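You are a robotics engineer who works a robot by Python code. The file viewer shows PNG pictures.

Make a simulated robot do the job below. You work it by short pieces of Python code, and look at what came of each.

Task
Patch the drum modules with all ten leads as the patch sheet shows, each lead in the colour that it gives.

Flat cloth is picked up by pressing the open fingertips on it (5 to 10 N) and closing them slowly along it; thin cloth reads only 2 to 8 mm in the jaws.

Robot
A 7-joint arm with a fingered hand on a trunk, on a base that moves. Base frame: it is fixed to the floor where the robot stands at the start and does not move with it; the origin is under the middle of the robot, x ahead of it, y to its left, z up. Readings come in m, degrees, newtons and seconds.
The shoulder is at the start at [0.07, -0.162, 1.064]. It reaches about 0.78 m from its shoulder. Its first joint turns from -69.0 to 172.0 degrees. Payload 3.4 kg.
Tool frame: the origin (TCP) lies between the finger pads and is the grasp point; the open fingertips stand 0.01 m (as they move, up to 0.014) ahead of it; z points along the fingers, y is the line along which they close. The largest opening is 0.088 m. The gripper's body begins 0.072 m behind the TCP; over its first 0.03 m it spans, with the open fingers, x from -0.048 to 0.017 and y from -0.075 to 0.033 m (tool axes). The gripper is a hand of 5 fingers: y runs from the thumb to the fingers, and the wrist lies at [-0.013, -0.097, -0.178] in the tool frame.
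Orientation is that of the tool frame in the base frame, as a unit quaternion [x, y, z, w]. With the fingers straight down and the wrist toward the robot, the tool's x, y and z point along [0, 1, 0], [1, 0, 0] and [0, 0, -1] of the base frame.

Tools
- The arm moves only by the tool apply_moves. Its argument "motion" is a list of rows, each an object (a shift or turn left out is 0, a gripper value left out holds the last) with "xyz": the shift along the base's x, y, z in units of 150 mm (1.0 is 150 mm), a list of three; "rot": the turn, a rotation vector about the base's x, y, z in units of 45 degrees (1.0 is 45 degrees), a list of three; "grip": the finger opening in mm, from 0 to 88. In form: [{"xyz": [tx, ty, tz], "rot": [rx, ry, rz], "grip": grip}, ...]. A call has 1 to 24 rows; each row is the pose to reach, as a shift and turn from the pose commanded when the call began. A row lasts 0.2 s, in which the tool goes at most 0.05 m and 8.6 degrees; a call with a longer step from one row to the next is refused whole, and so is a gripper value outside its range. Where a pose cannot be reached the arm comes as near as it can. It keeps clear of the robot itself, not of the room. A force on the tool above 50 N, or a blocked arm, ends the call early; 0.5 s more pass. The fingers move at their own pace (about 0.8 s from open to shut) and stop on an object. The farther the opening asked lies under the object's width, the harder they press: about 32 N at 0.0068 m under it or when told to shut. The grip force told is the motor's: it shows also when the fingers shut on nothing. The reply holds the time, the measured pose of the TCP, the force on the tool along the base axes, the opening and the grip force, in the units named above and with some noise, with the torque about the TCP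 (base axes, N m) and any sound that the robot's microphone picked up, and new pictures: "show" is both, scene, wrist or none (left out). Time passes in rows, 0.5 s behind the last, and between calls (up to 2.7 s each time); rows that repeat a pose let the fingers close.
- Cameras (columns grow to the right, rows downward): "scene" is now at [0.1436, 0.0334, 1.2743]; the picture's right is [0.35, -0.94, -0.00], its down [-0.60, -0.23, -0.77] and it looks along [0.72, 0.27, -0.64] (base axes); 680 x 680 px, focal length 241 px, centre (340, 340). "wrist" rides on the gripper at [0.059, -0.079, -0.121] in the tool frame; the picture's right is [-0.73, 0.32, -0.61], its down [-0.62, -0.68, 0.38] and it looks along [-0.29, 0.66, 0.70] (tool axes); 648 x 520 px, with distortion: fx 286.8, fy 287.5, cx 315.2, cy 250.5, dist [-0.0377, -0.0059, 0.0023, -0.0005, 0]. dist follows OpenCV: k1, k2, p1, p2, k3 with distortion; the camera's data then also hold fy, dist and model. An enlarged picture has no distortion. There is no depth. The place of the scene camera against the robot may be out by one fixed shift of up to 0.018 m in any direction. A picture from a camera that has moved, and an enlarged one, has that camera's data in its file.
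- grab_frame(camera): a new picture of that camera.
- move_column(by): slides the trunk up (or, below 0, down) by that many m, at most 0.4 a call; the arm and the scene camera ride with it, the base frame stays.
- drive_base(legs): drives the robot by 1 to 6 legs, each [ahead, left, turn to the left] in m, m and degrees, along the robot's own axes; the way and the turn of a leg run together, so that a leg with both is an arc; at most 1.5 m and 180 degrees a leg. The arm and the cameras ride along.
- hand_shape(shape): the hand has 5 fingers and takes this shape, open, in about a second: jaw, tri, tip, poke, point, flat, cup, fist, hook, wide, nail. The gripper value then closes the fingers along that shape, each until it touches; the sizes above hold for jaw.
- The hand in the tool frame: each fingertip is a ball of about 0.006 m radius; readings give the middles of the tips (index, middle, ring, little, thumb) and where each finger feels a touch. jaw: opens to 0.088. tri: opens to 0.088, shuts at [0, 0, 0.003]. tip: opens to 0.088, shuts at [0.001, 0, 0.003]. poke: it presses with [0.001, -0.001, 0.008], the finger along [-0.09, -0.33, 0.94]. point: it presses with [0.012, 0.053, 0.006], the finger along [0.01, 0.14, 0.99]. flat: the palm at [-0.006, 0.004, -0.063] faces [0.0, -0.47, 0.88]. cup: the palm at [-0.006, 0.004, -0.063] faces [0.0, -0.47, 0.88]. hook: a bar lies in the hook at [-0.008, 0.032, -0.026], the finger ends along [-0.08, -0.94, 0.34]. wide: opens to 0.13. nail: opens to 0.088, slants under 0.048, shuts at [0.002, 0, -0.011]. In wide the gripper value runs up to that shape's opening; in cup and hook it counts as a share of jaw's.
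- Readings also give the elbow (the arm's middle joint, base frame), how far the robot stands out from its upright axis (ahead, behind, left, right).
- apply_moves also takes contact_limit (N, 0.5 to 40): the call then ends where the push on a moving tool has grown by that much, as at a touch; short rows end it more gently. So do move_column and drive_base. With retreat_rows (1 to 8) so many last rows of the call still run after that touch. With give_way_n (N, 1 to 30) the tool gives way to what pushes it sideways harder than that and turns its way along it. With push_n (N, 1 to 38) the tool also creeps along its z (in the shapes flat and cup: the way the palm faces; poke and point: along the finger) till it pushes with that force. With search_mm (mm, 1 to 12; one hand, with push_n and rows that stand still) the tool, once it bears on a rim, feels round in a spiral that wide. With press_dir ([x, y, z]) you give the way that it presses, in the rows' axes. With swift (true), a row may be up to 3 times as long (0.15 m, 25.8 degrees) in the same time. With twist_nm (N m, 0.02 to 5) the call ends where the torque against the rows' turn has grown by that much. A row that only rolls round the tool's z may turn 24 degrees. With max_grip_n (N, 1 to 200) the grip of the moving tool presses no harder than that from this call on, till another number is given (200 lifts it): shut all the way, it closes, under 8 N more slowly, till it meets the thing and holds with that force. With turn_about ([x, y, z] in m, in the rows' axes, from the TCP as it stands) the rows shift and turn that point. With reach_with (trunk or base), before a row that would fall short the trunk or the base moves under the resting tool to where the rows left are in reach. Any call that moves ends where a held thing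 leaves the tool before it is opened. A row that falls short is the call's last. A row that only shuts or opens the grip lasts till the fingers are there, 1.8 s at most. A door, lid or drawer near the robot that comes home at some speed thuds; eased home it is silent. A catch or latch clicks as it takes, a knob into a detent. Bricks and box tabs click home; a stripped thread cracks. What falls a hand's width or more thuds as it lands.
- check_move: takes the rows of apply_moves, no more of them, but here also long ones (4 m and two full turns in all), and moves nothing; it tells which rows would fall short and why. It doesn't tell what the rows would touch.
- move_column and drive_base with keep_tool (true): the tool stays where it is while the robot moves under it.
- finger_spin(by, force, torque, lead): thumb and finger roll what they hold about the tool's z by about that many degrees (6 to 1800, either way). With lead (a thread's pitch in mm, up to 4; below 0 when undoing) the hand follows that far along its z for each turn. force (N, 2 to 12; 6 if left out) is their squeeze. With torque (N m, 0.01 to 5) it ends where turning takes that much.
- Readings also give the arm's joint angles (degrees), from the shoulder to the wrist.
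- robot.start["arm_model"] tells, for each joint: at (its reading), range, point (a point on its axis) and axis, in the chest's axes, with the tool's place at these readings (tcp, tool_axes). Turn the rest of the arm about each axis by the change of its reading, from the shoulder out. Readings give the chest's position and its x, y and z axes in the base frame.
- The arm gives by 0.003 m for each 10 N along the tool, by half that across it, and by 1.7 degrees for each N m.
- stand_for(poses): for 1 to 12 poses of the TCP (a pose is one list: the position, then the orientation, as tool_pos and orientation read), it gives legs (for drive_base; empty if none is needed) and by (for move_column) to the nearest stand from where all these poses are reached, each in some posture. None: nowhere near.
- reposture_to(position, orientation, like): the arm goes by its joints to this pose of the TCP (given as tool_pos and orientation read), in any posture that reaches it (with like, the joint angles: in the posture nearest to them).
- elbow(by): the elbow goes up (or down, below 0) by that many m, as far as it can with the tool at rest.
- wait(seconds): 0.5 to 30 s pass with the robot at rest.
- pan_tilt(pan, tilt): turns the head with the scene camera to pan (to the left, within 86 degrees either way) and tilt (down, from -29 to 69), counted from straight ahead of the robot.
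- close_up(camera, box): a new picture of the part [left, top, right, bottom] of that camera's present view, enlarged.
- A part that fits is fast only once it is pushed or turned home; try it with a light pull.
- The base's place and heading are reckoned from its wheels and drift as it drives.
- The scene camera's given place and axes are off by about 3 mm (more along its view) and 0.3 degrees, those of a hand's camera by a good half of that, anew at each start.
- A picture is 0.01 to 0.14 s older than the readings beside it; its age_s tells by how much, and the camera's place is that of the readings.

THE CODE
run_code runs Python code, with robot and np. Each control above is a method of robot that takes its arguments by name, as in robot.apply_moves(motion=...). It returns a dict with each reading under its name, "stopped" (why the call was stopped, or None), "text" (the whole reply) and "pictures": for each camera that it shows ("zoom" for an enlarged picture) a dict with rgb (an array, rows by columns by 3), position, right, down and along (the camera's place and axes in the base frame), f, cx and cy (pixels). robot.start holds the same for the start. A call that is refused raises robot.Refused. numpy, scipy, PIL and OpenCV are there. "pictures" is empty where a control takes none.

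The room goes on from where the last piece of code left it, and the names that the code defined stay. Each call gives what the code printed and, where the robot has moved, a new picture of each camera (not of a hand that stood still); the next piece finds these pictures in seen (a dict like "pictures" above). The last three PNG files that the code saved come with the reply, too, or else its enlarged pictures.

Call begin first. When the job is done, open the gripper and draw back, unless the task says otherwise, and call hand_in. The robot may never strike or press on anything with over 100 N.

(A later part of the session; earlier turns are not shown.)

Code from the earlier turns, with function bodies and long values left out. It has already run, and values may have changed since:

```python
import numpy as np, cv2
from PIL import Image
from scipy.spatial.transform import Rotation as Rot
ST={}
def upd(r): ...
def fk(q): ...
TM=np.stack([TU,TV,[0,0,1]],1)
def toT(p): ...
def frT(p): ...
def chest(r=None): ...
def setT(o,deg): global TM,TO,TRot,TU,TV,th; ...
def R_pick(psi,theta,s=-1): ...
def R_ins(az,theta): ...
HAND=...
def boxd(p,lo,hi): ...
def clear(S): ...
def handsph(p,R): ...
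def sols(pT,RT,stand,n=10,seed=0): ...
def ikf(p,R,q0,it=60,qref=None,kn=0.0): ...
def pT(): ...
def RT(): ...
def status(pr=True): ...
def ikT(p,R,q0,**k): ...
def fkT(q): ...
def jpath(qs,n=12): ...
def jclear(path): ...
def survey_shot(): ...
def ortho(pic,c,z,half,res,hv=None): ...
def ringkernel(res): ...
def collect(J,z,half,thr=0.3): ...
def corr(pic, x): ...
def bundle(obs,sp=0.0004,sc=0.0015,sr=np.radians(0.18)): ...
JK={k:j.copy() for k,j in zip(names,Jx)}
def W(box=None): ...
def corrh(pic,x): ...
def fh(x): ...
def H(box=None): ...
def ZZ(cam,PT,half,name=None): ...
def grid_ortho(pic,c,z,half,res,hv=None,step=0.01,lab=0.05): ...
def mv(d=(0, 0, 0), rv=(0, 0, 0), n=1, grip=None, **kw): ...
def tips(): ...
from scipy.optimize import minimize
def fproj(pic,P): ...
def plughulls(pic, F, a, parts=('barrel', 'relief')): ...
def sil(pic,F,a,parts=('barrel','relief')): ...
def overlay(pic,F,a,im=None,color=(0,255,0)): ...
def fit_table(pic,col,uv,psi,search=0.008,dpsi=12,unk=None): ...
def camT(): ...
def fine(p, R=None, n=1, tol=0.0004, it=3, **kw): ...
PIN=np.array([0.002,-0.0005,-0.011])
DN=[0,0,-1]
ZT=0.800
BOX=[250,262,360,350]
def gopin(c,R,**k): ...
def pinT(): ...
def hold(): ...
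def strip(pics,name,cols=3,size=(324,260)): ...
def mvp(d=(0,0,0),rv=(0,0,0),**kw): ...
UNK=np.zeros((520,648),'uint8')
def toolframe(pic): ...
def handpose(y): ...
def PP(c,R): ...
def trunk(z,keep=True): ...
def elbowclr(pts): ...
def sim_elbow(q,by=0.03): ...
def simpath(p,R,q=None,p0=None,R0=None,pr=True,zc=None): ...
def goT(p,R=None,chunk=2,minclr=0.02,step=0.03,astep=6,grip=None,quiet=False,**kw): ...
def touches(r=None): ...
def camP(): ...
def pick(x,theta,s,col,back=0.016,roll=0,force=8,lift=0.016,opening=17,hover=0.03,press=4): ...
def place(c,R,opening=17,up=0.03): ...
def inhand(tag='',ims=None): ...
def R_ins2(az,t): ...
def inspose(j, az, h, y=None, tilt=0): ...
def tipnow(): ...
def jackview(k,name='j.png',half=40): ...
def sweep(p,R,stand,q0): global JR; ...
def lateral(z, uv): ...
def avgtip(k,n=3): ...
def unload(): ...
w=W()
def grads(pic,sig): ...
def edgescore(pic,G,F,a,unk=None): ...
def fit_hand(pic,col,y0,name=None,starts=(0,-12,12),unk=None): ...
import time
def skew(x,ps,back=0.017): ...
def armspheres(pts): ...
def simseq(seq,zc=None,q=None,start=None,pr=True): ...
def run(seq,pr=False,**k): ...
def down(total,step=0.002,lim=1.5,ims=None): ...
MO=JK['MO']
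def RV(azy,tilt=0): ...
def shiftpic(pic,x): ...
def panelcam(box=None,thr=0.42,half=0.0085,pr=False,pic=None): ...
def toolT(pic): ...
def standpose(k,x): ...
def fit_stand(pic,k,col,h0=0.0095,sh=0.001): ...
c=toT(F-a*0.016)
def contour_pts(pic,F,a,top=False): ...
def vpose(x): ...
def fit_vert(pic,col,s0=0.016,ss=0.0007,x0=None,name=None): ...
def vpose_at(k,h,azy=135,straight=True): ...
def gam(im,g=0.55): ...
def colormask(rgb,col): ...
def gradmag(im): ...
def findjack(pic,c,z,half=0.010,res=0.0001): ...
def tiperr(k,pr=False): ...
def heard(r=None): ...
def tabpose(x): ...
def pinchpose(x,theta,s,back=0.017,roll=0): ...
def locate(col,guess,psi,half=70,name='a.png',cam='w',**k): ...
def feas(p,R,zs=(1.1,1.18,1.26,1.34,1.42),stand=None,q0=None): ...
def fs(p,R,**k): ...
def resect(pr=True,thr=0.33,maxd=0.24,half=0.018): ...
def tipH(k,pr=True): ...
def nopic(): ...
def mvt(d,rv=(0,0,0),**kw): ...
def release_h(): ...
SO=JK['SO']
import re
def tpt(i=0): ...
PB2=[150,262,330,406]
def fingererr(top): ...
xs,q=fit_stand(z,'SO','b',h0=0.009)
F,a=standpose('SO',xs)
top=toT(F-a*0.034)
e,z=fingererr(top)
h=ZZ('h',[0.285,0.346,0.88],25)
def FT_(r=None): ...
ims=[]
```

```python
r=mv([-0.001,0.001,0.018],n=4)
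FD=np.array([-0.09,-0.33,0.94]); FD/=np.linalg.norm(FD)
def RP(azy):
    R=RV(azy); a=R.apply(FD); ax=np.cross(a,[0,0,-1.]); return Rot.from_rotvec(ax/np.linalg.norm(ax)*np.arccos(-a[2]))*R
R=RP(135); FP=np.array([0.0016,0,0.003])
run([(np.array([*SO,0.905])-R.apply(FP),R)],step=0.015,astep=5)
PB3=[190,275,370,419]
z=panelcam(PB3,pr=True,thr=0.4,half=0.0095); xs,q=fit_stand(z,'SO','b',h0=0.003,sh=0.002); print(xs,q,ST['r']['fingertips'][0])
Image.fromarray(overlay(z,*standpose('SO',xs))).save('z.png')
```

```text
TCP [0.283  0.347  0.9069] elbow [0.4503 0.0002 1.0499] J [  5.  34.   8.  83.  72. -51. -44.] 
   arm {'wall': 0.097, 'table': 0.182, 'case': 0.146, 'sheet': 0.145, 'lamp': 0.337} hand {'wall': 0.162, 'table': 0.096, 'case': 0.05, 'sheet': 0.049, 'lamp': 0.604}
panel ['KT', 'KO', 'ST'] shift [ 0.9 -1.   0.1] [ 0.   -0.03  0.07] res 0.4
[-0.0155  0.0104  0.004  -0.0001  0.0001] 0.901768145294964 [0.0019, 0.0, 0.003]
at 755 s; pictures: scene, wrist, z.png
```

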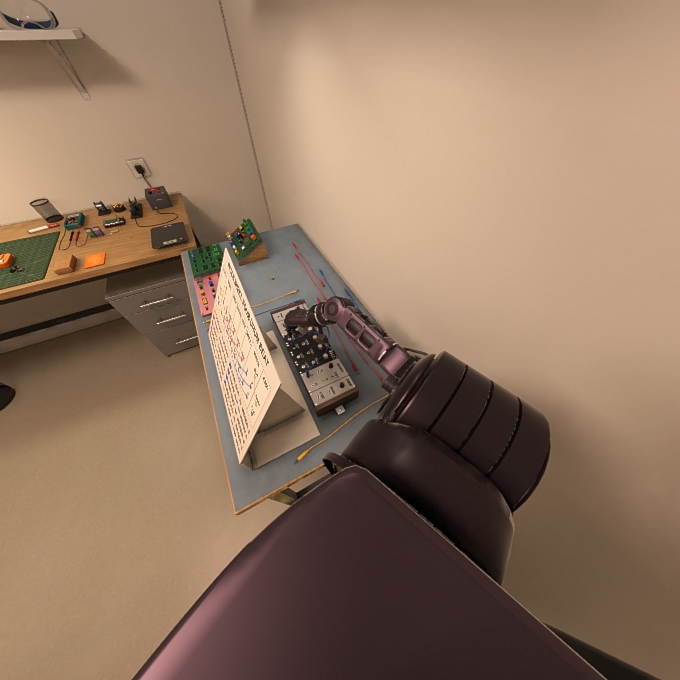

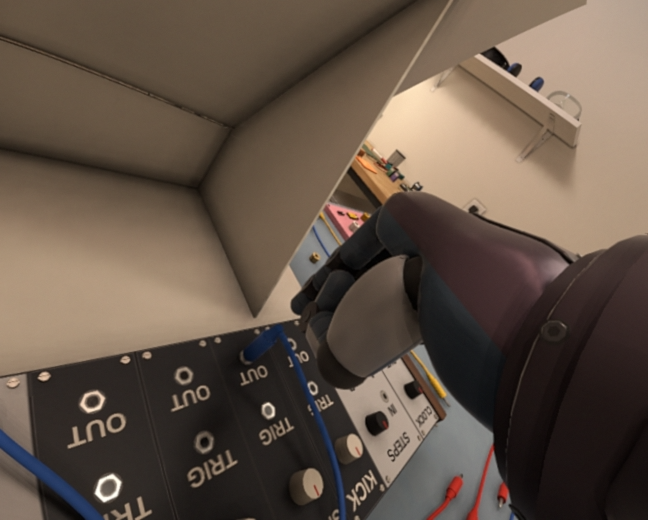

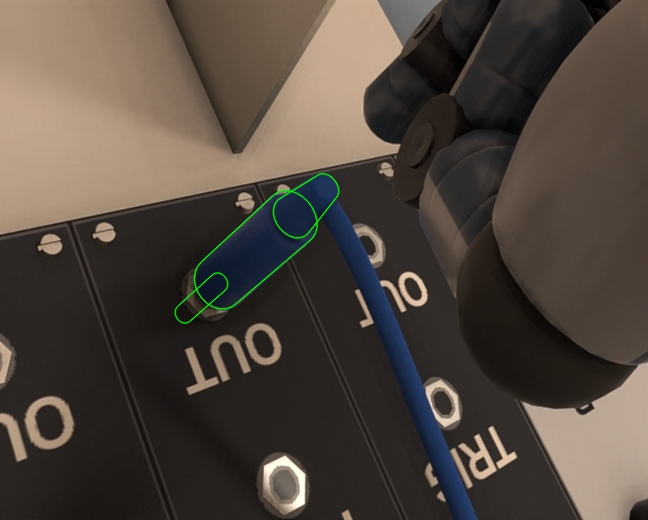

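```python
PB2=[165,270,345,414]
def presshome(k,top,nmax=16,fmax=19,step=0.0015,ims=None):
    for i in range(5):
        e,z=fingererr(top)
        if np.hypot(*e[:2])<0.0007 and e[2]<0.0045: break
        r=mv([-e[0],-e[1],(0.003 if np.hypot(*e[:2])<0.004 else max(0.008,e[2]*0.5))-e[2]],n=3,contact_limit=2)
    snap=False; miss=0
    for i in range(nmax):
        f=FT_(); lat=np.clip(f[:2]*0.0003,-0.001,0.001) if np.hypot(*f[:2])>2.5 else np.zeros(2)
        r=mv([*lat,-step],n=2); t=tpt(); ft=np.array(r['fingertips'][0]); o=None if t is None else RT().apply(t-ft)
        print(i,FT_().round(1),None if o is None else (o*1000).round(1),(ft*1000).round(1),heard())
        if ims is not None and i%3==2: ims.append(W([225,280,335,368]))
        if heard(): snap=True; break
        miss+=t is None
        if r['force'][2]>fmax or miss>3 or (o is not None and np.hypot(*o[:2])>0.0042): break
    if ims is not None: ims.append(W([225,280,335,368]))
    return snap
F,a=standpose('SO',xs); top=toT(F-a*0.034); ims=[]
ok=presshome('SO',top,ims=ims); print(ok); strip([gam(i['rgb'],0.7) for i in ims],'s.png',size=(432,347))
```

```text
finger err [-2.2  1.1 14.2] n 3
finger err [ 0.3 -0.3  3.2] n 2
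0 [-0.6 -0.1 -0.8] None [1.9 0.  3. ] []
1 [-0.6  0.6  0.7] None [1.9 0.  3. ] []
2 [0.4 0.2 0.6] None [1.9 0.  3. ] []
3 [0.6 0.9 2. ] [ 0.6 -0.8 -4.8] [1.2 1.7 3.5] []
4 [-0.1 -0.7  2.8] [ 0.9 -0.9 -3.9] [1.2 1.7 3.5] []
5 [ 0.5 -0.6  4.8] [ 1.6 -1.4 -3.6] [1.2 1.7 3.5] []
6 [-0.8  0.3  6.9] [ 0.2 -2.  -2.7] [1.2 1.7 3.5] []
7 [0.2 0.2 6.8] [ 0.1  0.6 -4.8] [ 2.9 -0.8  1.6] []
8 [-1.   0.1 11.8] [-1.  -1.2 -4.1] [ 1.1 -1.4  1.8] []
9 [0.  0.3 7.9] [ 0.3  0.6 -2.9] [2.8 0.1 3.1] ['heard: snap']
True
at 762 s; pictures: scene, wrist, s.png
```

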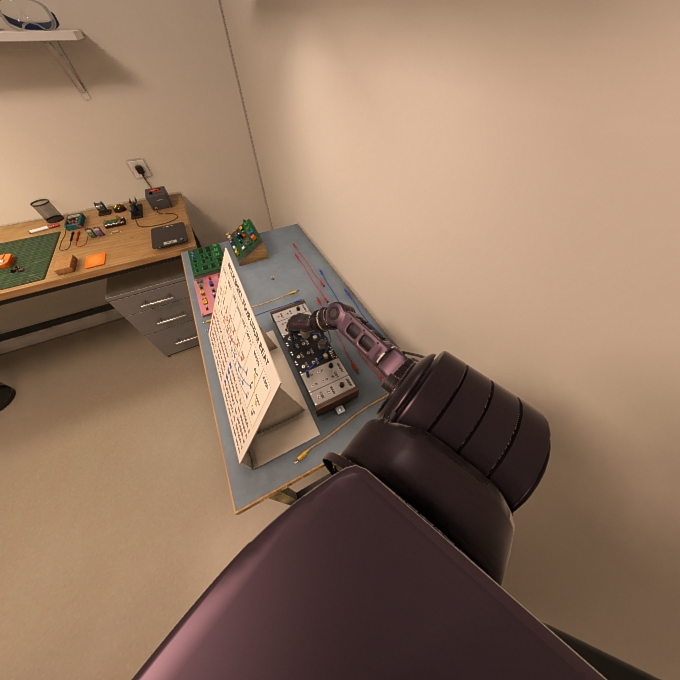

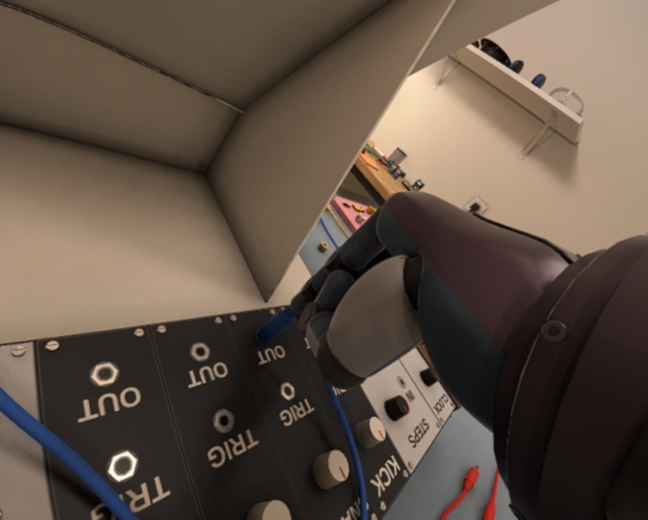

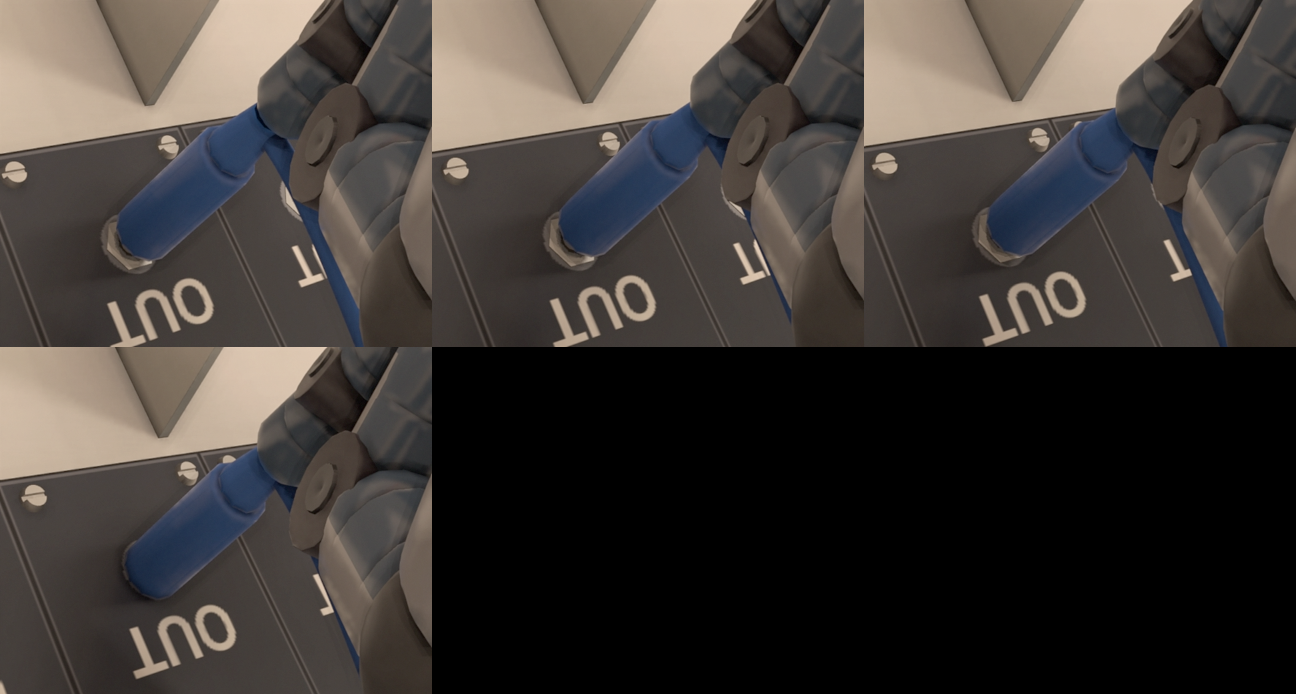

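```python
r=mv([0,0,0.03],n=4)
run([([0.36,0.31,0.96],RV(135,0))])
r=upd(robot.hand_shape(shape='nail')); r=mv(grip=15,max_grip_n=5)
def overview(c=(0.43,0.36),hu=0.2,hv=0.36,res=0.0008,z=ZT+0.003,name='o.png'):
    ims=[]
    h=ZZ('h',[c[0],c[1],0.82],115); im=grid_ortho(h,c,z,hu,res,hv,step=0.05,lab=0.05); Image.fromarray(im).save(name); return h
run([PP([0.44,0.25,0.90],R_pick(-100,85,1))])
w=W(); Image.fromarray(grid_ortho(w,[0.46,0.2],ZT+0.003,0.15,0.0005,0.2,step=0.05)).save('o.png')
```

```text
TCP [0.3597 0.3087 0.9611] elbow [ 0.4817 -0.0016  1.0689] J [  3.  40.  18.  98.  57. -78. -29.] 
   arm {'wall': 0.065, 'table': 0.201, 'case': 0.195, 'sheet': 0.157, 'lamp': 0.337} hand {'wall': 0.133, 'table': 0.153, 'case': 0.107, 'sheet': 0.113, 'lamp': 0.506}
[0.44  0.251 0.889] [ -1.  52.   8.  69.  90. -81. -82.] err 0.0000 arm {'wall': 0.02} hand {}
Traceback (most recent call last):
  File "code151", line 7, in <module>
    run([PP([0.44,0.25,0.90],R_pick(-100,85,1))])
    ~~~^^^^^^^^^^^^^^^^^^^^^^^^^^^^^^^^^^^^^^^^^^
  File "code112", line 24, in run
    if not simseq(seq,pr=pr): raise RuntimeError('path check failed')
                              ^^^^^^^^^^^^^^^^^^^^^^^^^^^^^^^^^^^^^^^
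RuntimeError: path check failed
at 770 s; pictures: scene, wrist
```

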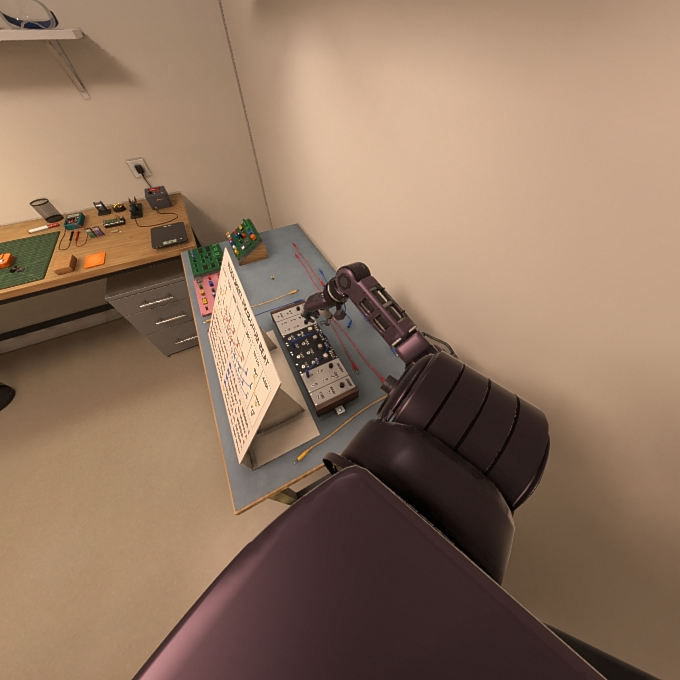

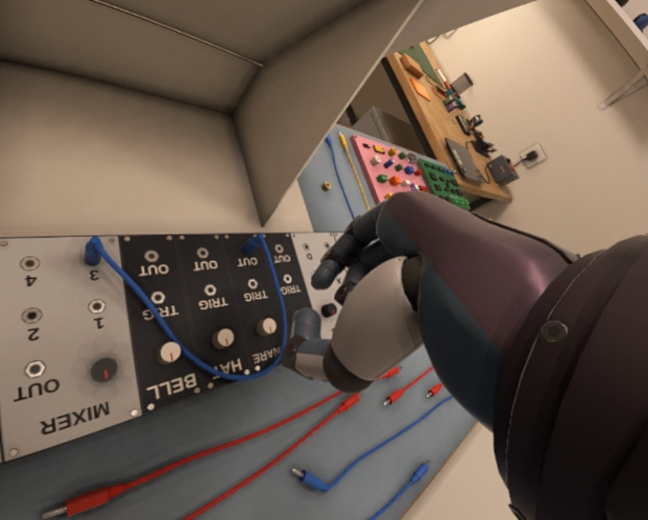

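```python
ZS=ZT
w=W(); Image.fromarray(grid_ortho(w,[0.48,0.40],ZT+0.003,0.13,0.0006,0.25,step=0.05)).save('o.png')
zs=(1.1,1.18,1.26,1.34,1.42)
for v in (0.12,0.2,0.28,0.36):
    for ps in (-92,-115,-140):
        print(v,ps,' th76',fs(*pinchpose([0.44,v,ps],76,1)),' | th90',fs(*pinchpose([0.44,v,ps],90,1)))
```

```text
0.12 -92  th76   -18   -11    -4     6   --   | th90   -14    -9    -1     7    10
0.12 -115  th76   -14    -7    -0     2   --   | th90    -9    -1     6     8     8
0.12 -140  th76    -7     0     2     2     2  | th90    -1     8    14    14    14
0.2 -92  th76   -14    -7     4   --    --   | th90   -13    -6     3    10   -- 
0.2 -115  th76   -12    -5     1     2   --   | th90    -7     0     6     8   -- 
0.2 -140  th76    -6     1     2     2   --   | th90    -3     8    14    14    14
0.28 -92  th76     1     1   --    --    --   | th90    -6     2    10   --    -- 
0.28 -115  th76    -5     0   --    --    --   | th90    -4     4     8   --    -- 
0.28 -140  th76    -4     1     2   --    --   | th90    -1     8    14    14   -- 
0.36 -92  th76   --    --    --    --    --   | th90    -3   --    --    --    -- 
0.36 -115  th76   --    --    --    --    --   | th90     5     8   --    --    -- 
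0.36 -140  th76     2     2   --    --    --   | th90     6    13    14   --    --
at 770 s; pictures: o.png
```

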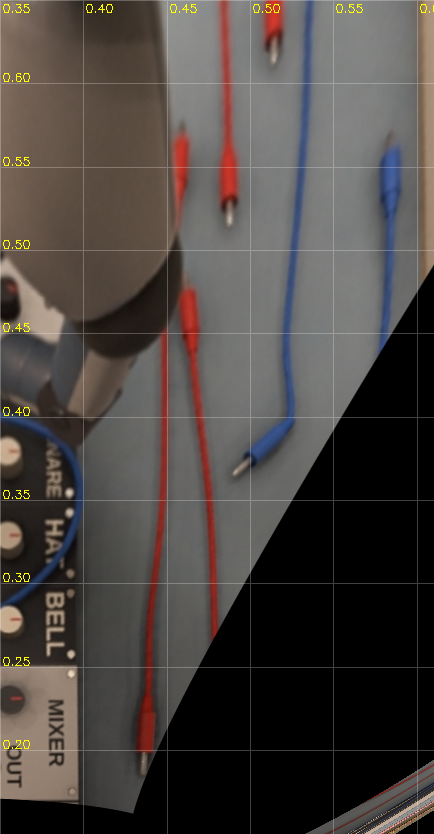

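```python
_as=armspheres
def armspheres(pts): return _as(pts)[:-2]
ST['y']=np.array([-74,0,0.018,-0.002,-0.002])
poses={'p12':pinchpose([0.44,0.12,-95],77,1),'p20':pinchpose([0.44,0.2,-95],77,1),'p28':pinchpose([0.44,0.28,-95],77,1),'v40':pinchpose([0.44,0.42,-110],90,1),
 'fix':inspose(MO,105,-0.005),'vMO':([*MO,0.875],RV(135)),'vC':([*JK['C'],0.875],RV(135)),'hIN':inspose(JK['IN'],105,-0.005),'rot':pinchpose([0.44,0.2,120],90,1)}
t0=time.time()
try:
    for stand in [(0.19,-0.248,113.5),(0.25,-0.248,113.5),(0.25,-0.24,135),(0.31,-0.24,135),(0.31,-0.24,160)]:
        row=[]
        for k,(p,R) in poses.items():
            q0=np.array([0,25,20,80,60,-65,-90.]) if k!='rot' else np.array([0,25,-20,80,-20,-65,60.])
            o=feas(p,R,zs=(1.1,1.2,1.3,1.4),stand=stand,q0=q0); b=max([(x_[0],z_) for x_,z_ in zip(o,(1.1,1.2,1.3,1.4)) if x_ is not None],default=(-99,0))
            row.append(f'{k}:{b[0]:.0f}@{b[1]}')
        print(stand,' '.join(row),round(time.time()-t0))
finally: armspheres=_as
```

```text
(0.19, -0.248, 113.5) p12:1@1.3 p20:8@1.3 p28:3@1.2 v40:-99@0 fix:16@1.2 vMO:28@1.4 vC:31@1.1 hIN:16@1.1 rot:28@1.4 5
(0.25, -0.248, 113.5) p12:7@1.4 p20:-1@1.3 p28:-3@1.2 v40:-99@0 fix:22@1.2 vMO:25@1.4 vC:30@1.2 hIN:7@1.2 rot:23@1.4 10
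(0.25, -0.24, 135) p12:10@1.4 p20:3@1.3 p28:2@1.2 v40:8@1.1 fix:14@1.2 vMO:28@1.4 vC:39@1.3 hIN:10@1.2 rot:25@1.4 16
(0.31, -0.24, 135) p12:5@1.4 p20:-5@1.3 p28:4@1.3 v40:9@1.2 fix:16@1.2 vMO:25@1.4 vC:33@1.3 hIN:15@1.2 rot:20@1.4 22
(0.31, -0.24, 160) p12:10@1.4 p20:4@1.3 p28:1@1.2 v40:7@1.1 fix:8@1.1 vMO:22@1.4 vC:35@1.3 hIN:10@1.2 rot:21@1.4 27
at 770 s; pictures: none, as the robot has not moved
```

```python
x0=[0.436,0.198,-92]
pp,Rp=pinchpose(x0,79,1)
for zc in (1.26,1.30,1.33):
    seq=[([0.40,0.25,0.92],R_pick(-120,90,1)),('z',zc),(pp+[0,-0.005,0.05],R_pick(-95,85,1)),(pp+[0,0,0.03],Rp),(pp-[0,0,0.004],Rp)]
    print(zc,simseq(seq,pr=False),ST['qsim'].round())
```

```text
z 1.26 [-11.  44.  28. 101.  73. -81. -47.] err 0.0000 {'wall': 0.027}
[0.436 0.21  0.845] [-11.  52.  13.  79.  91. -81. -83.] err 0.0000 arm {'wall': 0.006} hand {'case': 0.013}
[0.436 0.215 0.825] [  0.  56.  -5.  66.  99. -81. -88.] err 0.0000 arm {'wall': 0.009} hand {'table': 0.017, 'case': 0.004}
1.26 False [  5.  52.  -8.  57.  96. -80. -94.]
1.3 True [  12.   47.  -10.   43.   92.  -80. -103.]
1.33 True [  23.   41.  -12.   21.   87.  -80. -116.]
at 770 s; pictures: none, as the robot has not moved
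```

```python
run([([0.40,0.25,0.92],R_pick(-120,90,1)),(pp+[0,0.0,0.065],R_pick(-97,85,1))])
x,qv=locate('r',x0[:2],x0[2],half=60)
```

```text
TCP [0.4379 0.2136 0.8602] elbow [ 0.527  -0.0274  1.0964] J [ -9.  48.  14.  75.  86. -81. -85.] 
   arm {'wall': 0.02, 'table': 0.205, 'case': 0.2, 'sheet': 0.177, 'lamp': 0.337} hand {'wall': 0.034, 'table': 0.052, 'case': 0.023, 'sheet': 0.187, 'lamp': 0.608}
plug [  0.435    0.1984 -93.8289] fit 0.91 191
at 776 s; pictures: scene, wrist, a.png
```

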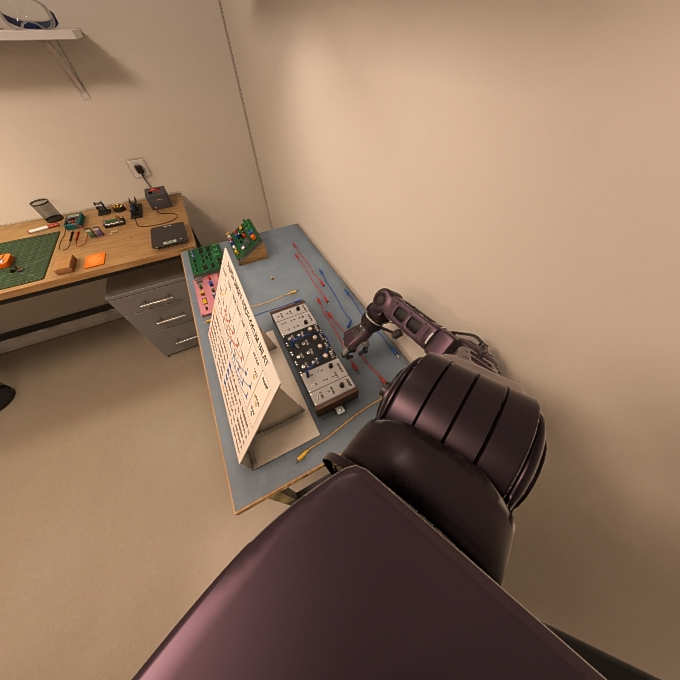

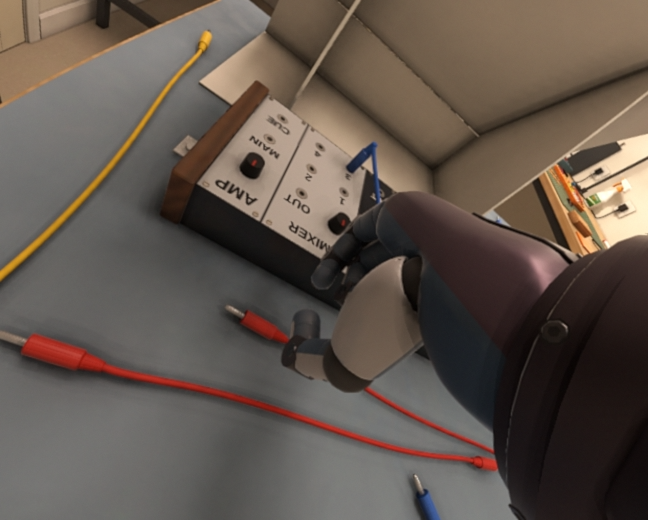

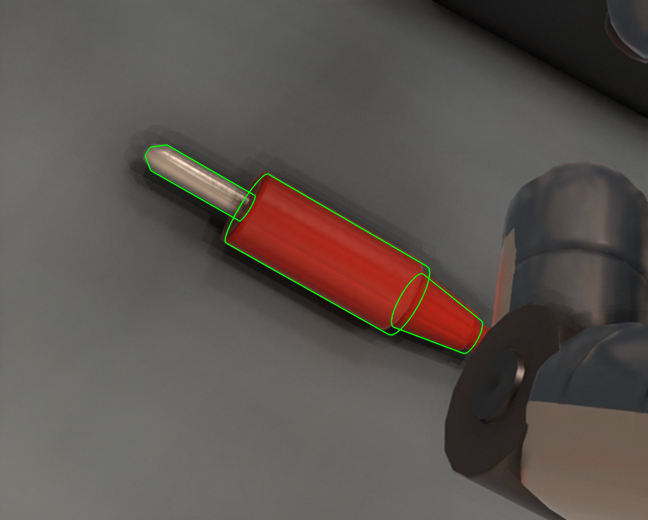

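```python
def pick(x,theta,s,col,back=0.017,roll=0,force=8,lift=0.012,opening=15,hover=0.025,press=4):
    pp,Rp=pinchpose(x,theta,s,back=back,roll=roll)
    if abs(ST['r']['grip_width']*1000-opening)>3: mv(grip=opening,max_grip_n=5)
    run([(pp+[0,0,hover],Rp)],minclr=0.012); assert simseq([(pp-[0,0,0.004],Rp)],pr=False)
    fine(pp+[0,0,0.011],Rp,contact_limit=4,it=2)
    d=pp-camT()[0]
    r=mv([d[0],d[1],d[2]-0.004],n=8,contact_limit=2)
    r=mv(n=4,push_n=press,press_dir=DN); c=camP(); e=c-(pp+Rp.apply(PIN))
    print('down: err mm',(e*1000).round(1),'F',r['force'],touches())
    pics=[W(BOX)]
    if e[2]>0.0025 or np.hypot(*e[:2])>0.004:
        mv([0,0,0.02],n=3); strip(pics,'pick.png'); raise RuntimeError('not down on the table')
    r=mv(grip=0,n=6,max_grip_n=5,push_n=press,press_dir=DN); pics.append(W(BOX))
    if force>5: r=mv(grip=0,n=6,max_grip_n=force,push_n=2,press_dir=DN)
    r=mv([0,0,lift],n=max(2,int(lift/0.008))); hold(); pic=W(BOX)
    y,im=fit_hand(pic,col,[-s*theta,0,back,-s*0.002,-0.002],starts=(0,)); print('in hand',(y*[1,1,1000,1000,1000]).round(1),'off',(ST['off']*1000).round(1),round(ST['q']),r['stopped'])
    ST['ims']=pics+[im]; strip(ST['ims'],'pick.png'); ST['y']=y; ST['col']=col
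    if r['stopped'] or r['grip_width']<0.001: raise RuntimeError('lost')
    return y
def inhand(tag='',ims=None):
    y,im=fit_hand(W(BOX),ST['col'],ST['y'],starts=(0,)); ST['y']=y; r=ST['r']
    print(tag,'hand',(y*[1,1,1000,1000,1000]).round(1),'q',round(ST['q']),'grip',r['grip_width'],r['grasp_force'])
    if ims is not None: ims.append(im)
    return y
y=pick(x,78,1,'r')
c=pinT()
seq=[PP([c[0]-0.003,c[1]-0.01,0.845],R_pick(-96,92,1)),PP([0.425,c[1]-0.02,0.88],R_pick(-94,105,1)),PP([0.39,0.18,0.90],R_pick(-88,120,1)),PP([0.37,0.18,0.91],R_pick(-82,135,1)),('z',1.22),inspose(MO,105,0.018)]
print(simseq(seq))
```

```text
TCP [0.4356 0.2159 0.8181] elbow [0.5059 0.0215 1.1025] J [  6.  50.  -7.  53.  94. -81. -94.] 
   arm {'wall': 0.037, 'table': 0.158, 'case': 0.168, 'sheet': 0.163, 'lamp': 0.337} hand {'wall': 0.033, 'table': 0.01, 'case': 0.003, 'sheet': 0.185, 'lamp': 0.656}
t 778.1 pos [0.7878, 0.1414, 0.818] q [0.719, -0.687, 0.076, 0.076] F [3.5, 0.2, 1.5] T [0.01, 0.1, -0.02] grip 0.0142 0.0 stop stopped in row 2: the force on the tool changed by as much as was asked; the commanded pose now lies on the row's line, as far along as the tool got J [6.7, 50.8, -9.6, 52.8, 96.2, -80.0, -94.5]
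  EXTRA ['touch: [[0.0013, 0.045, -0.0284], -, -, -, -]', "joints allow a turn about the tool's z of: [120.0, -10.0]", 'stops so far: 1, the hardest at 54 N', "stopped in row 2: the force on the tool changed by as much as was asked; the commanded pose now lies on the row's line, as far along as the tool got"]
down: err mm [-1.4  1.3 24.4] F [2.4, -0.7, 2.7] touch: [[0.0012, 0.0418, -0.0268], -, -, -, -]
Traceback (most recent call last):
  File "code156", line 25, in <module>
    y=pick(x,78,1,'r')
  File "code156", line 12, in pick
    mv([0,0,0.02],n=3); strip(pics,'pick.png'); raise RuntimeError('not down on the table')
                                                ^^^^^^^^^^^^^^^^^^^^^^^^^^^^^^^^^^^^^^^^^^^
RuntimeError: not down on the table
at 781 s; pictures: scene, wrist, pick.png
```

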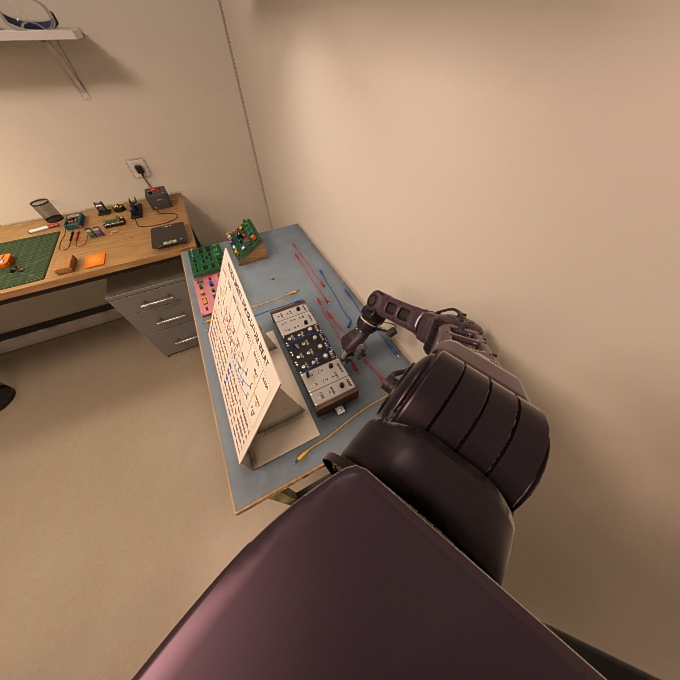

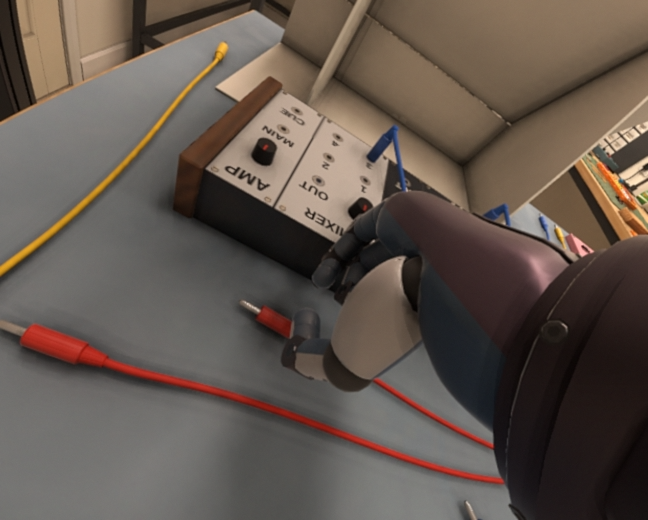

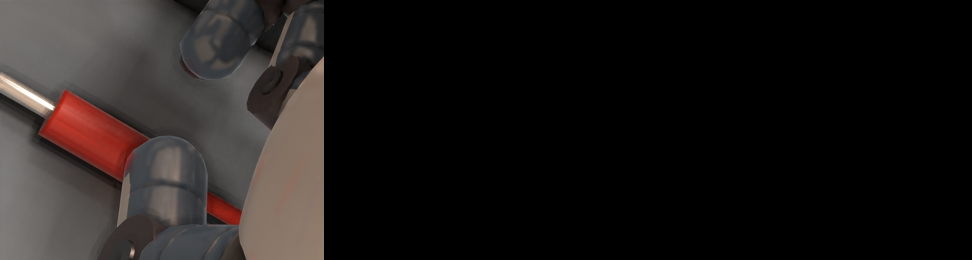

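```python
HAND[2]=[0.003,0.038,-0.034,0.009]; HAND[0]=[0.002,0.012,-0.010,0.006]; HAND[1]=[0.002,0.028,-0.018,0.007]; HAND[4]=[0.002,-0.013,-0.011,0.006]; HAND[5]=[0.002,-0.029,-0.017,0.007]
for ps in (-120,-128,-136):
    pp,Rp=pinchpose(skew(x,ps)+[0.002,0,0],78,1); S=handsph(pp+[0,0,0.02],Rp)
    print(ps,(S[:19,0]-S[:19,3]).min().round(4),simseq([(pp+[0,0,0.03],Rp),(pp-[0,0,0.004],Rp)],pr=False),ST['qsim'].round())
```

```text
[0.438 0.215 0.825] [ -8.  41.  18.  68.  82. -75. -71.] err 0.0000 arm {'wall': 0.013} hand {'wall': 0.024, 'table': 0.029, 'case': 0.006}
-120 0.3977 False [ -1.  34.  25.  58.  72. -79. -80.]
[0.438 0.215 0.825] [ -8.  33.  29.  72.  72. -78. -65.] err 0.0000 arm {'wall': 0.012} hand {'wall': 0.024, 'table': 0.029, 'case': 0.007}
-128 0.4012 False [ -3.  30.  32.  63.  67. -78. -73.]
[0.438 0.216 0.825] [ -8.  28.  36.  77.  65. -78. -60.] err 0.0000 arm {'wall': 0.012} hand {'wall': 0.024, 'table': 0.029, 'case': 0.007}
-136 0.4052 False [ -2.  24.  41.  68.  58. -79. -69.]
at 781 s; pictures: none, as the robot has not moved
```

```python
def simseq(seq,zc=None,q=None,start=None,pr=True):
    q=np.array(ST['r']['joint angles']) if q is None else q; p0,R0=(pT(),RT()) if start is None else start; ok=True
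    C,c=chest(); zc=c[2] if zc is None else zc; ST['bad']=[]; ST['marg']=9
    for p,R in seq:
        if isinstance(p,str):
            wa={};e=0
            if p=='z':
                for t in np.linspace(0,1,7)[1:]:
                    c2=c.copy(); c2[2]=zc+(R-zc)*t; q,e_,ea=ikf(C.T@(frT(p0)-c2),C.T@(TRot*R0).as_matrix(),q); e=max(e,e_,np.radians(ea)*0.1)
                    for k,v in clear(armspheres(toT(fk(q)[2]@C.T+c2))).items(): wa[k]=min(wa.get(k,9),v)
                good=abs(zc-R)<0.01 or (e<0.002 and min(wa.values())>0.035); zc=R
            else: q=sim_elbow(q,-R); good=True
            msg=f"{p} {R} {q.round()} err {e:.4f} { {k:v for k,v in wa.items() if v<0.06} }"
        else:
            q,wa,wh,e=simpath(p,R,q=q,p0=p0,R0=R0,pr=False,zc=zc); p0,R0=np.array(p),R
            good=e<0.002 and min(wa.values())>MINC and wh['wall']>0.004 and wh['sheet']>0.01; ST['marg']=min(ST['marg'],min(wa.values()))
            msg=f"{np.array(p).round(3)} {q.round()} err {e:.4f} arm { {k:v for k,v in wa.items() if v<0.06} } hand { {k:v for k,v in wh.items() if v<0.03} }"
        if pr is not None and (pr or not good): print(msg)
        if not good: ST['bad'].append(msg)
        ok&=good
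    ST['qsim']=q
    return ok
MINC=0.0105
status()
y=pick(skew(x,-130)+[0.001,0,0],78,1,'r',opening=20)
c=pinT()
seq=[PP([c[0],c[1]-0.01,0.845],R_pick(-125,92,1)),PP([0.425,c[1]-0.02,0.88],R_pick(-110,105,1)),PP([0.39,0.18,0.90],R_pick(-92,120,1)),PP([0.37,0.18,0.91],R_pick(-82,135,1)),('z',1.22),inspose(MO,105,0.018)]
print(simseq(seq))
```

```text
TCP [0.4357 0.2146 0.8369] elbow [0.5252 0.0194 1.1226] J [  4.  56. -13.  59. 102. -77. -91.] 
   arm {'wall': 0.022, 'table': 0.175, 'case': 0.18, 'sheet': 0.172, 'lamp': 0.337} hand {'wall': 0.035, 'table': 0.041, 'case': 0.007, 'sheet': 0.177, 'lamp': 0.636}
TCP [0.4375 0.2146 0.8203] elbow [ 0.4859 -0.0601  1.0514] J [-10.  34.  28.  73.  73. -74. -63.] 
   arm {'wall': 0.041, 'table': 0.16, 'case': 0.157, 'sheet': 0.172, 'lamp': 0.337} hand {'wall': 0.027, 'table': 0.024, 'case': 0.007, 'sheet': 0.19, 'lamp': 0.653}
down: err mm [-0.1  0.9 -0.5] F [1.1, 0.1, 3.9] touch: [-, -, -, -, [-0.0017, -0.0106, -0.0046]]
grip 0.0052 3.5 [0.0026, 0.0085, -0.0101] [0.003, -0.0096, -0.0118] ['touch: [[0.0019, 0.0041, -0.01], -, -, -, [0.0026, -0.0066, -0.0101]]']
in hand [-61.2  -1.6  17.1  -2.   -0.4] off [-1.1 -0.3  2. ] 135 None
[0.439 0.207 0.834] [-15.  26.  36.  88.  63. -74. -69.] err 0.0000 arm {'wall': 0.037} hand {'table': 0.02, 'case': 0.004}
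[0.426 0.199 0.87 ] [-18.  22.  39. 101.  62. -78. -83.] err 0.0000 arm {} hand {'case': 0.013}
[0.39  0.187 0.891] [ -24.   20.   38.  110.   69.  -75. -103.] err 0.0000 arm {} hand {}
[0.368 0.189 0.904] [ -26.   16.   38.  111.   77.  -70. -124.] err 0.0000 arm {} hand {}
z 1.22 [ -27.   22.   44.  124.   79.  -75. -108.] err 0.0000 {}
[0.346 0.201 0.892] [ -25.   15.   42.  116.   89.  -70. -135.] err 0.0000 arm {} hand {}
True
at 796 s; pictures: scene, wrist, pick.png
```

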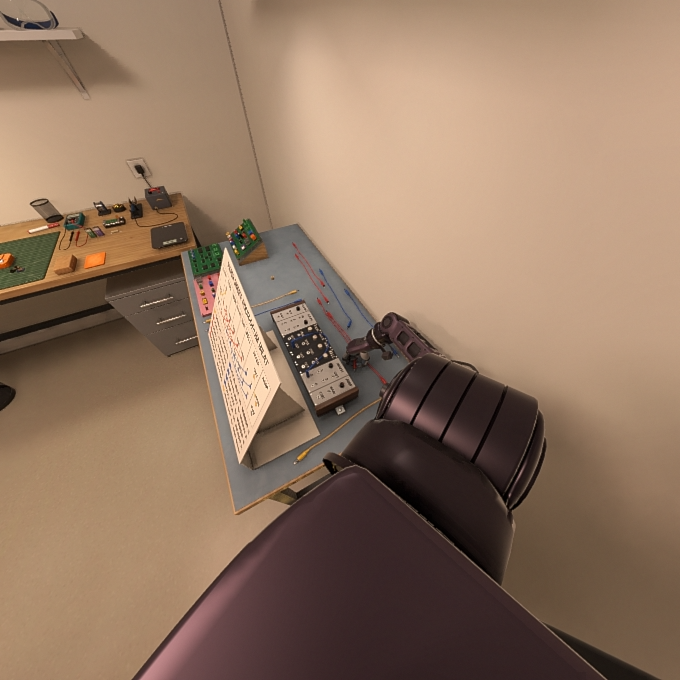

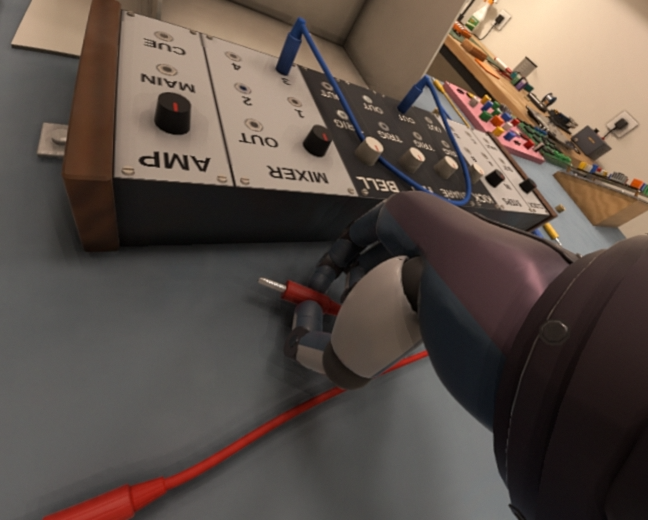

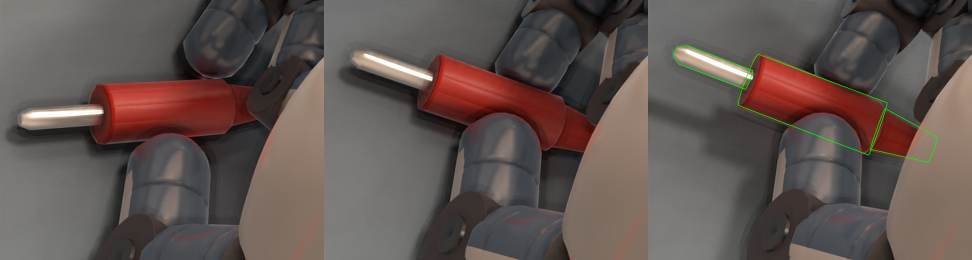

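```python
def fit_hand(pic,col,y0,name=None,starts=None,unk=None,yaws=(0,-7,-14,7)):
    m=colormask(pic['rgb'],col); m=cv2.morphologyEx(m,cv2.MORPH_CLOSE,cv2.getStructuringElement(cv2.MORPH_ELLIPSE,(21,21)))
    U_=UNK if unk is None else unk; U_=((U_>0)&(m<0.7))
    w=np.where(U_,0,m*2-1).astype('float32'); pt,Rt=toolframe(pic)
    Ti,Tt=np.array(ST['r']['fingertips'][0]),np.array(ST['r']['fingertips'][4]); L=(Ti-Tt)/np.linalg.norm(Ti-Tt); M_=(Ti+Tt)/2
    S=np.array([4,3,0.001,0.0007,0.0007])
    def pri(F,a):
        c=F+a*((M_-F)@a)-M_; return (np.degrees(a@L)/8)**2+((c@L)/0.0005)**2+(np.linalg.norm(c)/0.005)**2
    def nm(f,x0,k,fat): 
        o=minimize(lambda y:f(x0+y*S),np.zeros(5),method='Nelder-Mead',options=dict(initial_simplex=np.vstack([np.zeros(5),k*np.eye(5)]),xatol=0.04,fatol=fat,maxfev=400)); return o.fun,x0+o.x*S
    GG=[grads(pic,s) for s in (4,1.8)]; c=[]
    for yw in yaws:
        def sc(y):
            F,a=handpose(y); return -float(cv2.sumElems(w*sil(pic,pt+Rt.apply(F),Rt.apply(a)))[0])/255+150*(pri(F,a)+((y[1]-yw)/1)**2)
        x0=np.array(y0,float); x0[0]+=(yw-x0[1])*1.3*(-np.sign(x0[0])); x0[1]=yw; x0[4]=M_[1]-PIN[1]; y1=nm(sc,x0,1.5,2)[1]
        for ds in (0,0.0012):
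            y=y1+[0,0,ds,0,0]
            for G,k in zip(GG,(0.5,0.4)):
                def se(y):
                    F,a=handpose(y); return -edgescore(pic,G,pt+Rt.apply(F),Rt.apply(a),U_)+1.0*pri(F,a)
                f,y=nm(se,y,k,0.05)
            c.append((f,y))
    f,y=min(c,key=lambda o:o[0]); f,y=nm(se,y,0.4,0.03); ST['cands']=c
    F,a=handpose(y); im=overlay(pic,pt+Rt.apply(F),Rt.apply(a))
    ST['off']=F+a*((M_-F)@a)-M_; ST['back']=(F-M_)@a; ST['q']=-f
    if name: Image.fromarray(im).save(name)
    return y,im
def inhand(tag='',ims=None):
    y0=ST['y']; y,im=fit_hand(W(BOX),ST['col'],y0,yaws=(y0[1],y0[1]-5,y0[1]+5)); ST['y']=y; r=ST['r']
    print(tag,'hand',(y*[1,1,1000,1000,1000]).round(1),'q',round(ST['q']),'grip',r['grip_width'],r['grasp_force'])
    if ims is not None: ims.append(im)
    return y
t0=time.time(); y,im=fit_hand(W(BOX),'r',[-78,0,0.017,-0.002,-0.002],name='f.png'); ST['y']=y; print(y,time.time()-t0)
for f,yy in ST['cands']: print(round(f,1),(yy*[1,1,1000,1000,1000]).round(2))
```

```text
[-82.2965 -14.1147   0.0162  -0.0038   0.0006] 12.130308866500854
-133.1 [-62.87  -2.65  17.03  -2.45  -0.08]
-134.9 [-61.44  -1.68  17.1   -2.16  -0.28]
-142.5 [-66.75  -5.02  16.35  -2.56  -0.03]
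-139.0 [-70.52  -7.32  16.97  -2.7    0.05]
-151.6 [-82.08 -13.99  16.21  -3.8    0.6 ]
-150.1 [-83.26 -14.56  16.4   -3.29   0.27]
-133.7 [-60.28  -0.98  17.35  -2.5   -0.06]
-121.8 [-49.58   5.6   18.1   -2.67   0.02]
at 796 s; pictures: f.png
```

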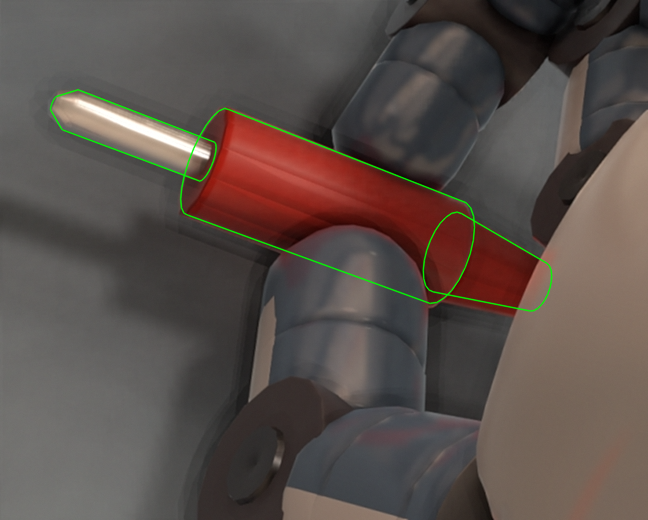

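```python
def putdown(c,R,opening=16,up=0.03,back=(0,0)):
    run([PP([c[0],c[1],ZS+0.018],R)],step=0.012,astep=4,minclr=0.012)
    r=mv([0,0,-0.014],n=7,contact_limit=1.5)
    pc,Rc=camT(); F,a=handpose(ST['y']); Fw=pc+Rc.apply(F); aw=Rc.apply(a)
    r=mv(grip=opening,n=2,max_grip_n=5); r=mv([0,0,0.012],n=2); r=mv([back[0],back[1],up-0.012],n=3)
    return np.array([Fw[0],Fw[1],np.degrees(np.arctan2(aw[1],aw[0]))])
xg=putdown([0.438,0.20],R_pick(-143,82,1),up=0.045); print(xg)
x,qv=locate('r',xg[:2],xg[2],half=60,search=0.004)
```

```text
TCP [0.4391 0.2029 0.8079] elbow [ 0.4564 -0.1031  1.0265] J [-14.  24.  36.  83.  62. -68. -55.] 
   arm {'wall': 0.056, 'table': 0.145, 'case': 0.143, 'sheet': 0.174, 'lamp': 0.337} hand {'wall': 0.042, 'table': 0.012, 'case': 0.012, 'sheet': 0.197, 'lamp': 0.663}
[   0.4287    0.1916 -128.9136]
plug [   0.4294    0.1844 -117.2208] fit 0.64 189
at 804 s; pictures: scene, wrist, a.png
```

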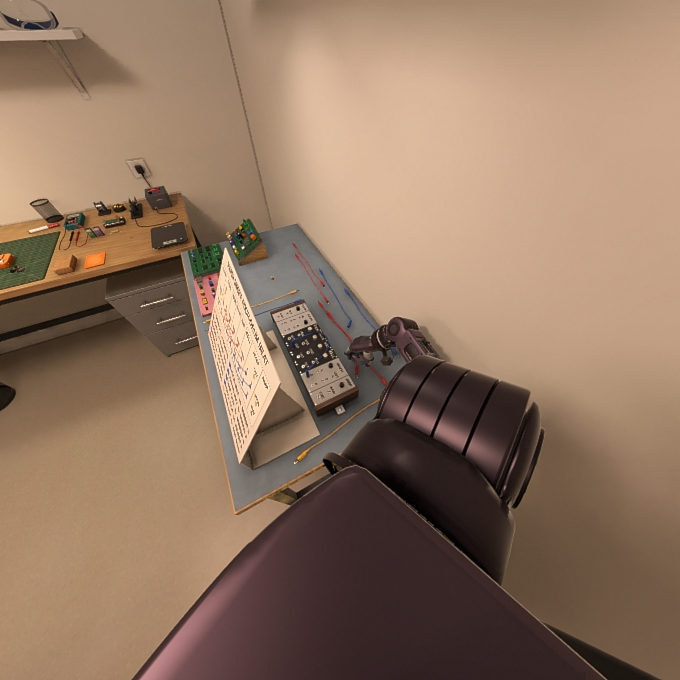

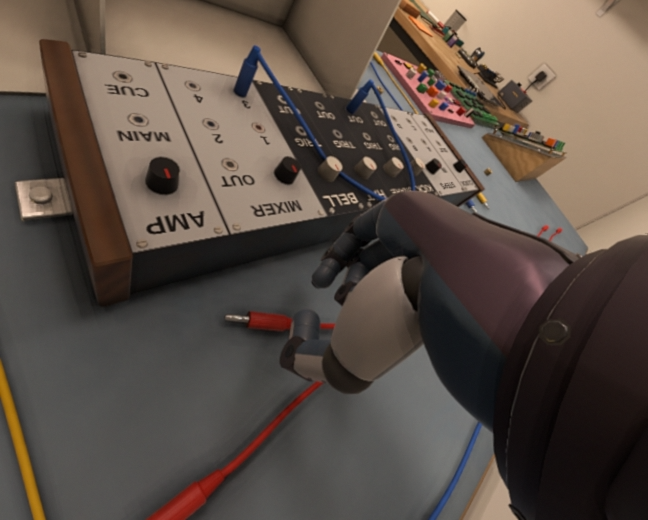

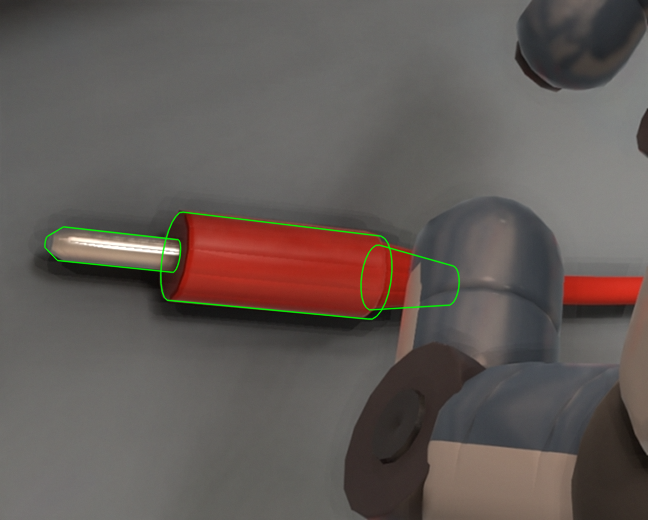

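```python
y=pick(skew(x,-124)+[0.0015,0,0],75,1,'r',opening=15)
```

```text
TCP [0.439  0.1958 0.8215] elbow [ 0.4909 -0.0571  1.0556] J [-10.  35.  27.  71.  76. -79. -68.] 
   arm {'wall': 0.031, 'table': 0.158, 'case': 0.162, 'sheet': 0.173, 'lamp': 0.337} hand {'wall': 0.018, 'table': 0.026, 'case': 0.007, 'sheet': 0.19, 'lamp': 0.655}
down: err mm [0.8 1.  0.3] F [1.0, -0.6, 4.8] touch: [[-0.0019, 0.0093, -0.0058], -, -, -, [-0.0004, -0.0123, -0.0064]]
grip 0.0052 3.3 [0.003, 0.0069, -0.0098] [0.0014, -0.0109, -0.0121] ['touch: [[0.0033, 0.0023, -0.0101], -, -, -, [0.0035, -0.0059, -0.0108]]']
in hand [-68.5  -4.7  18.8  -1.9  -1.5] off [-0.7  0.   1.8] 161 None
at 815 s; pictures: scene, wrist, pick.png
```

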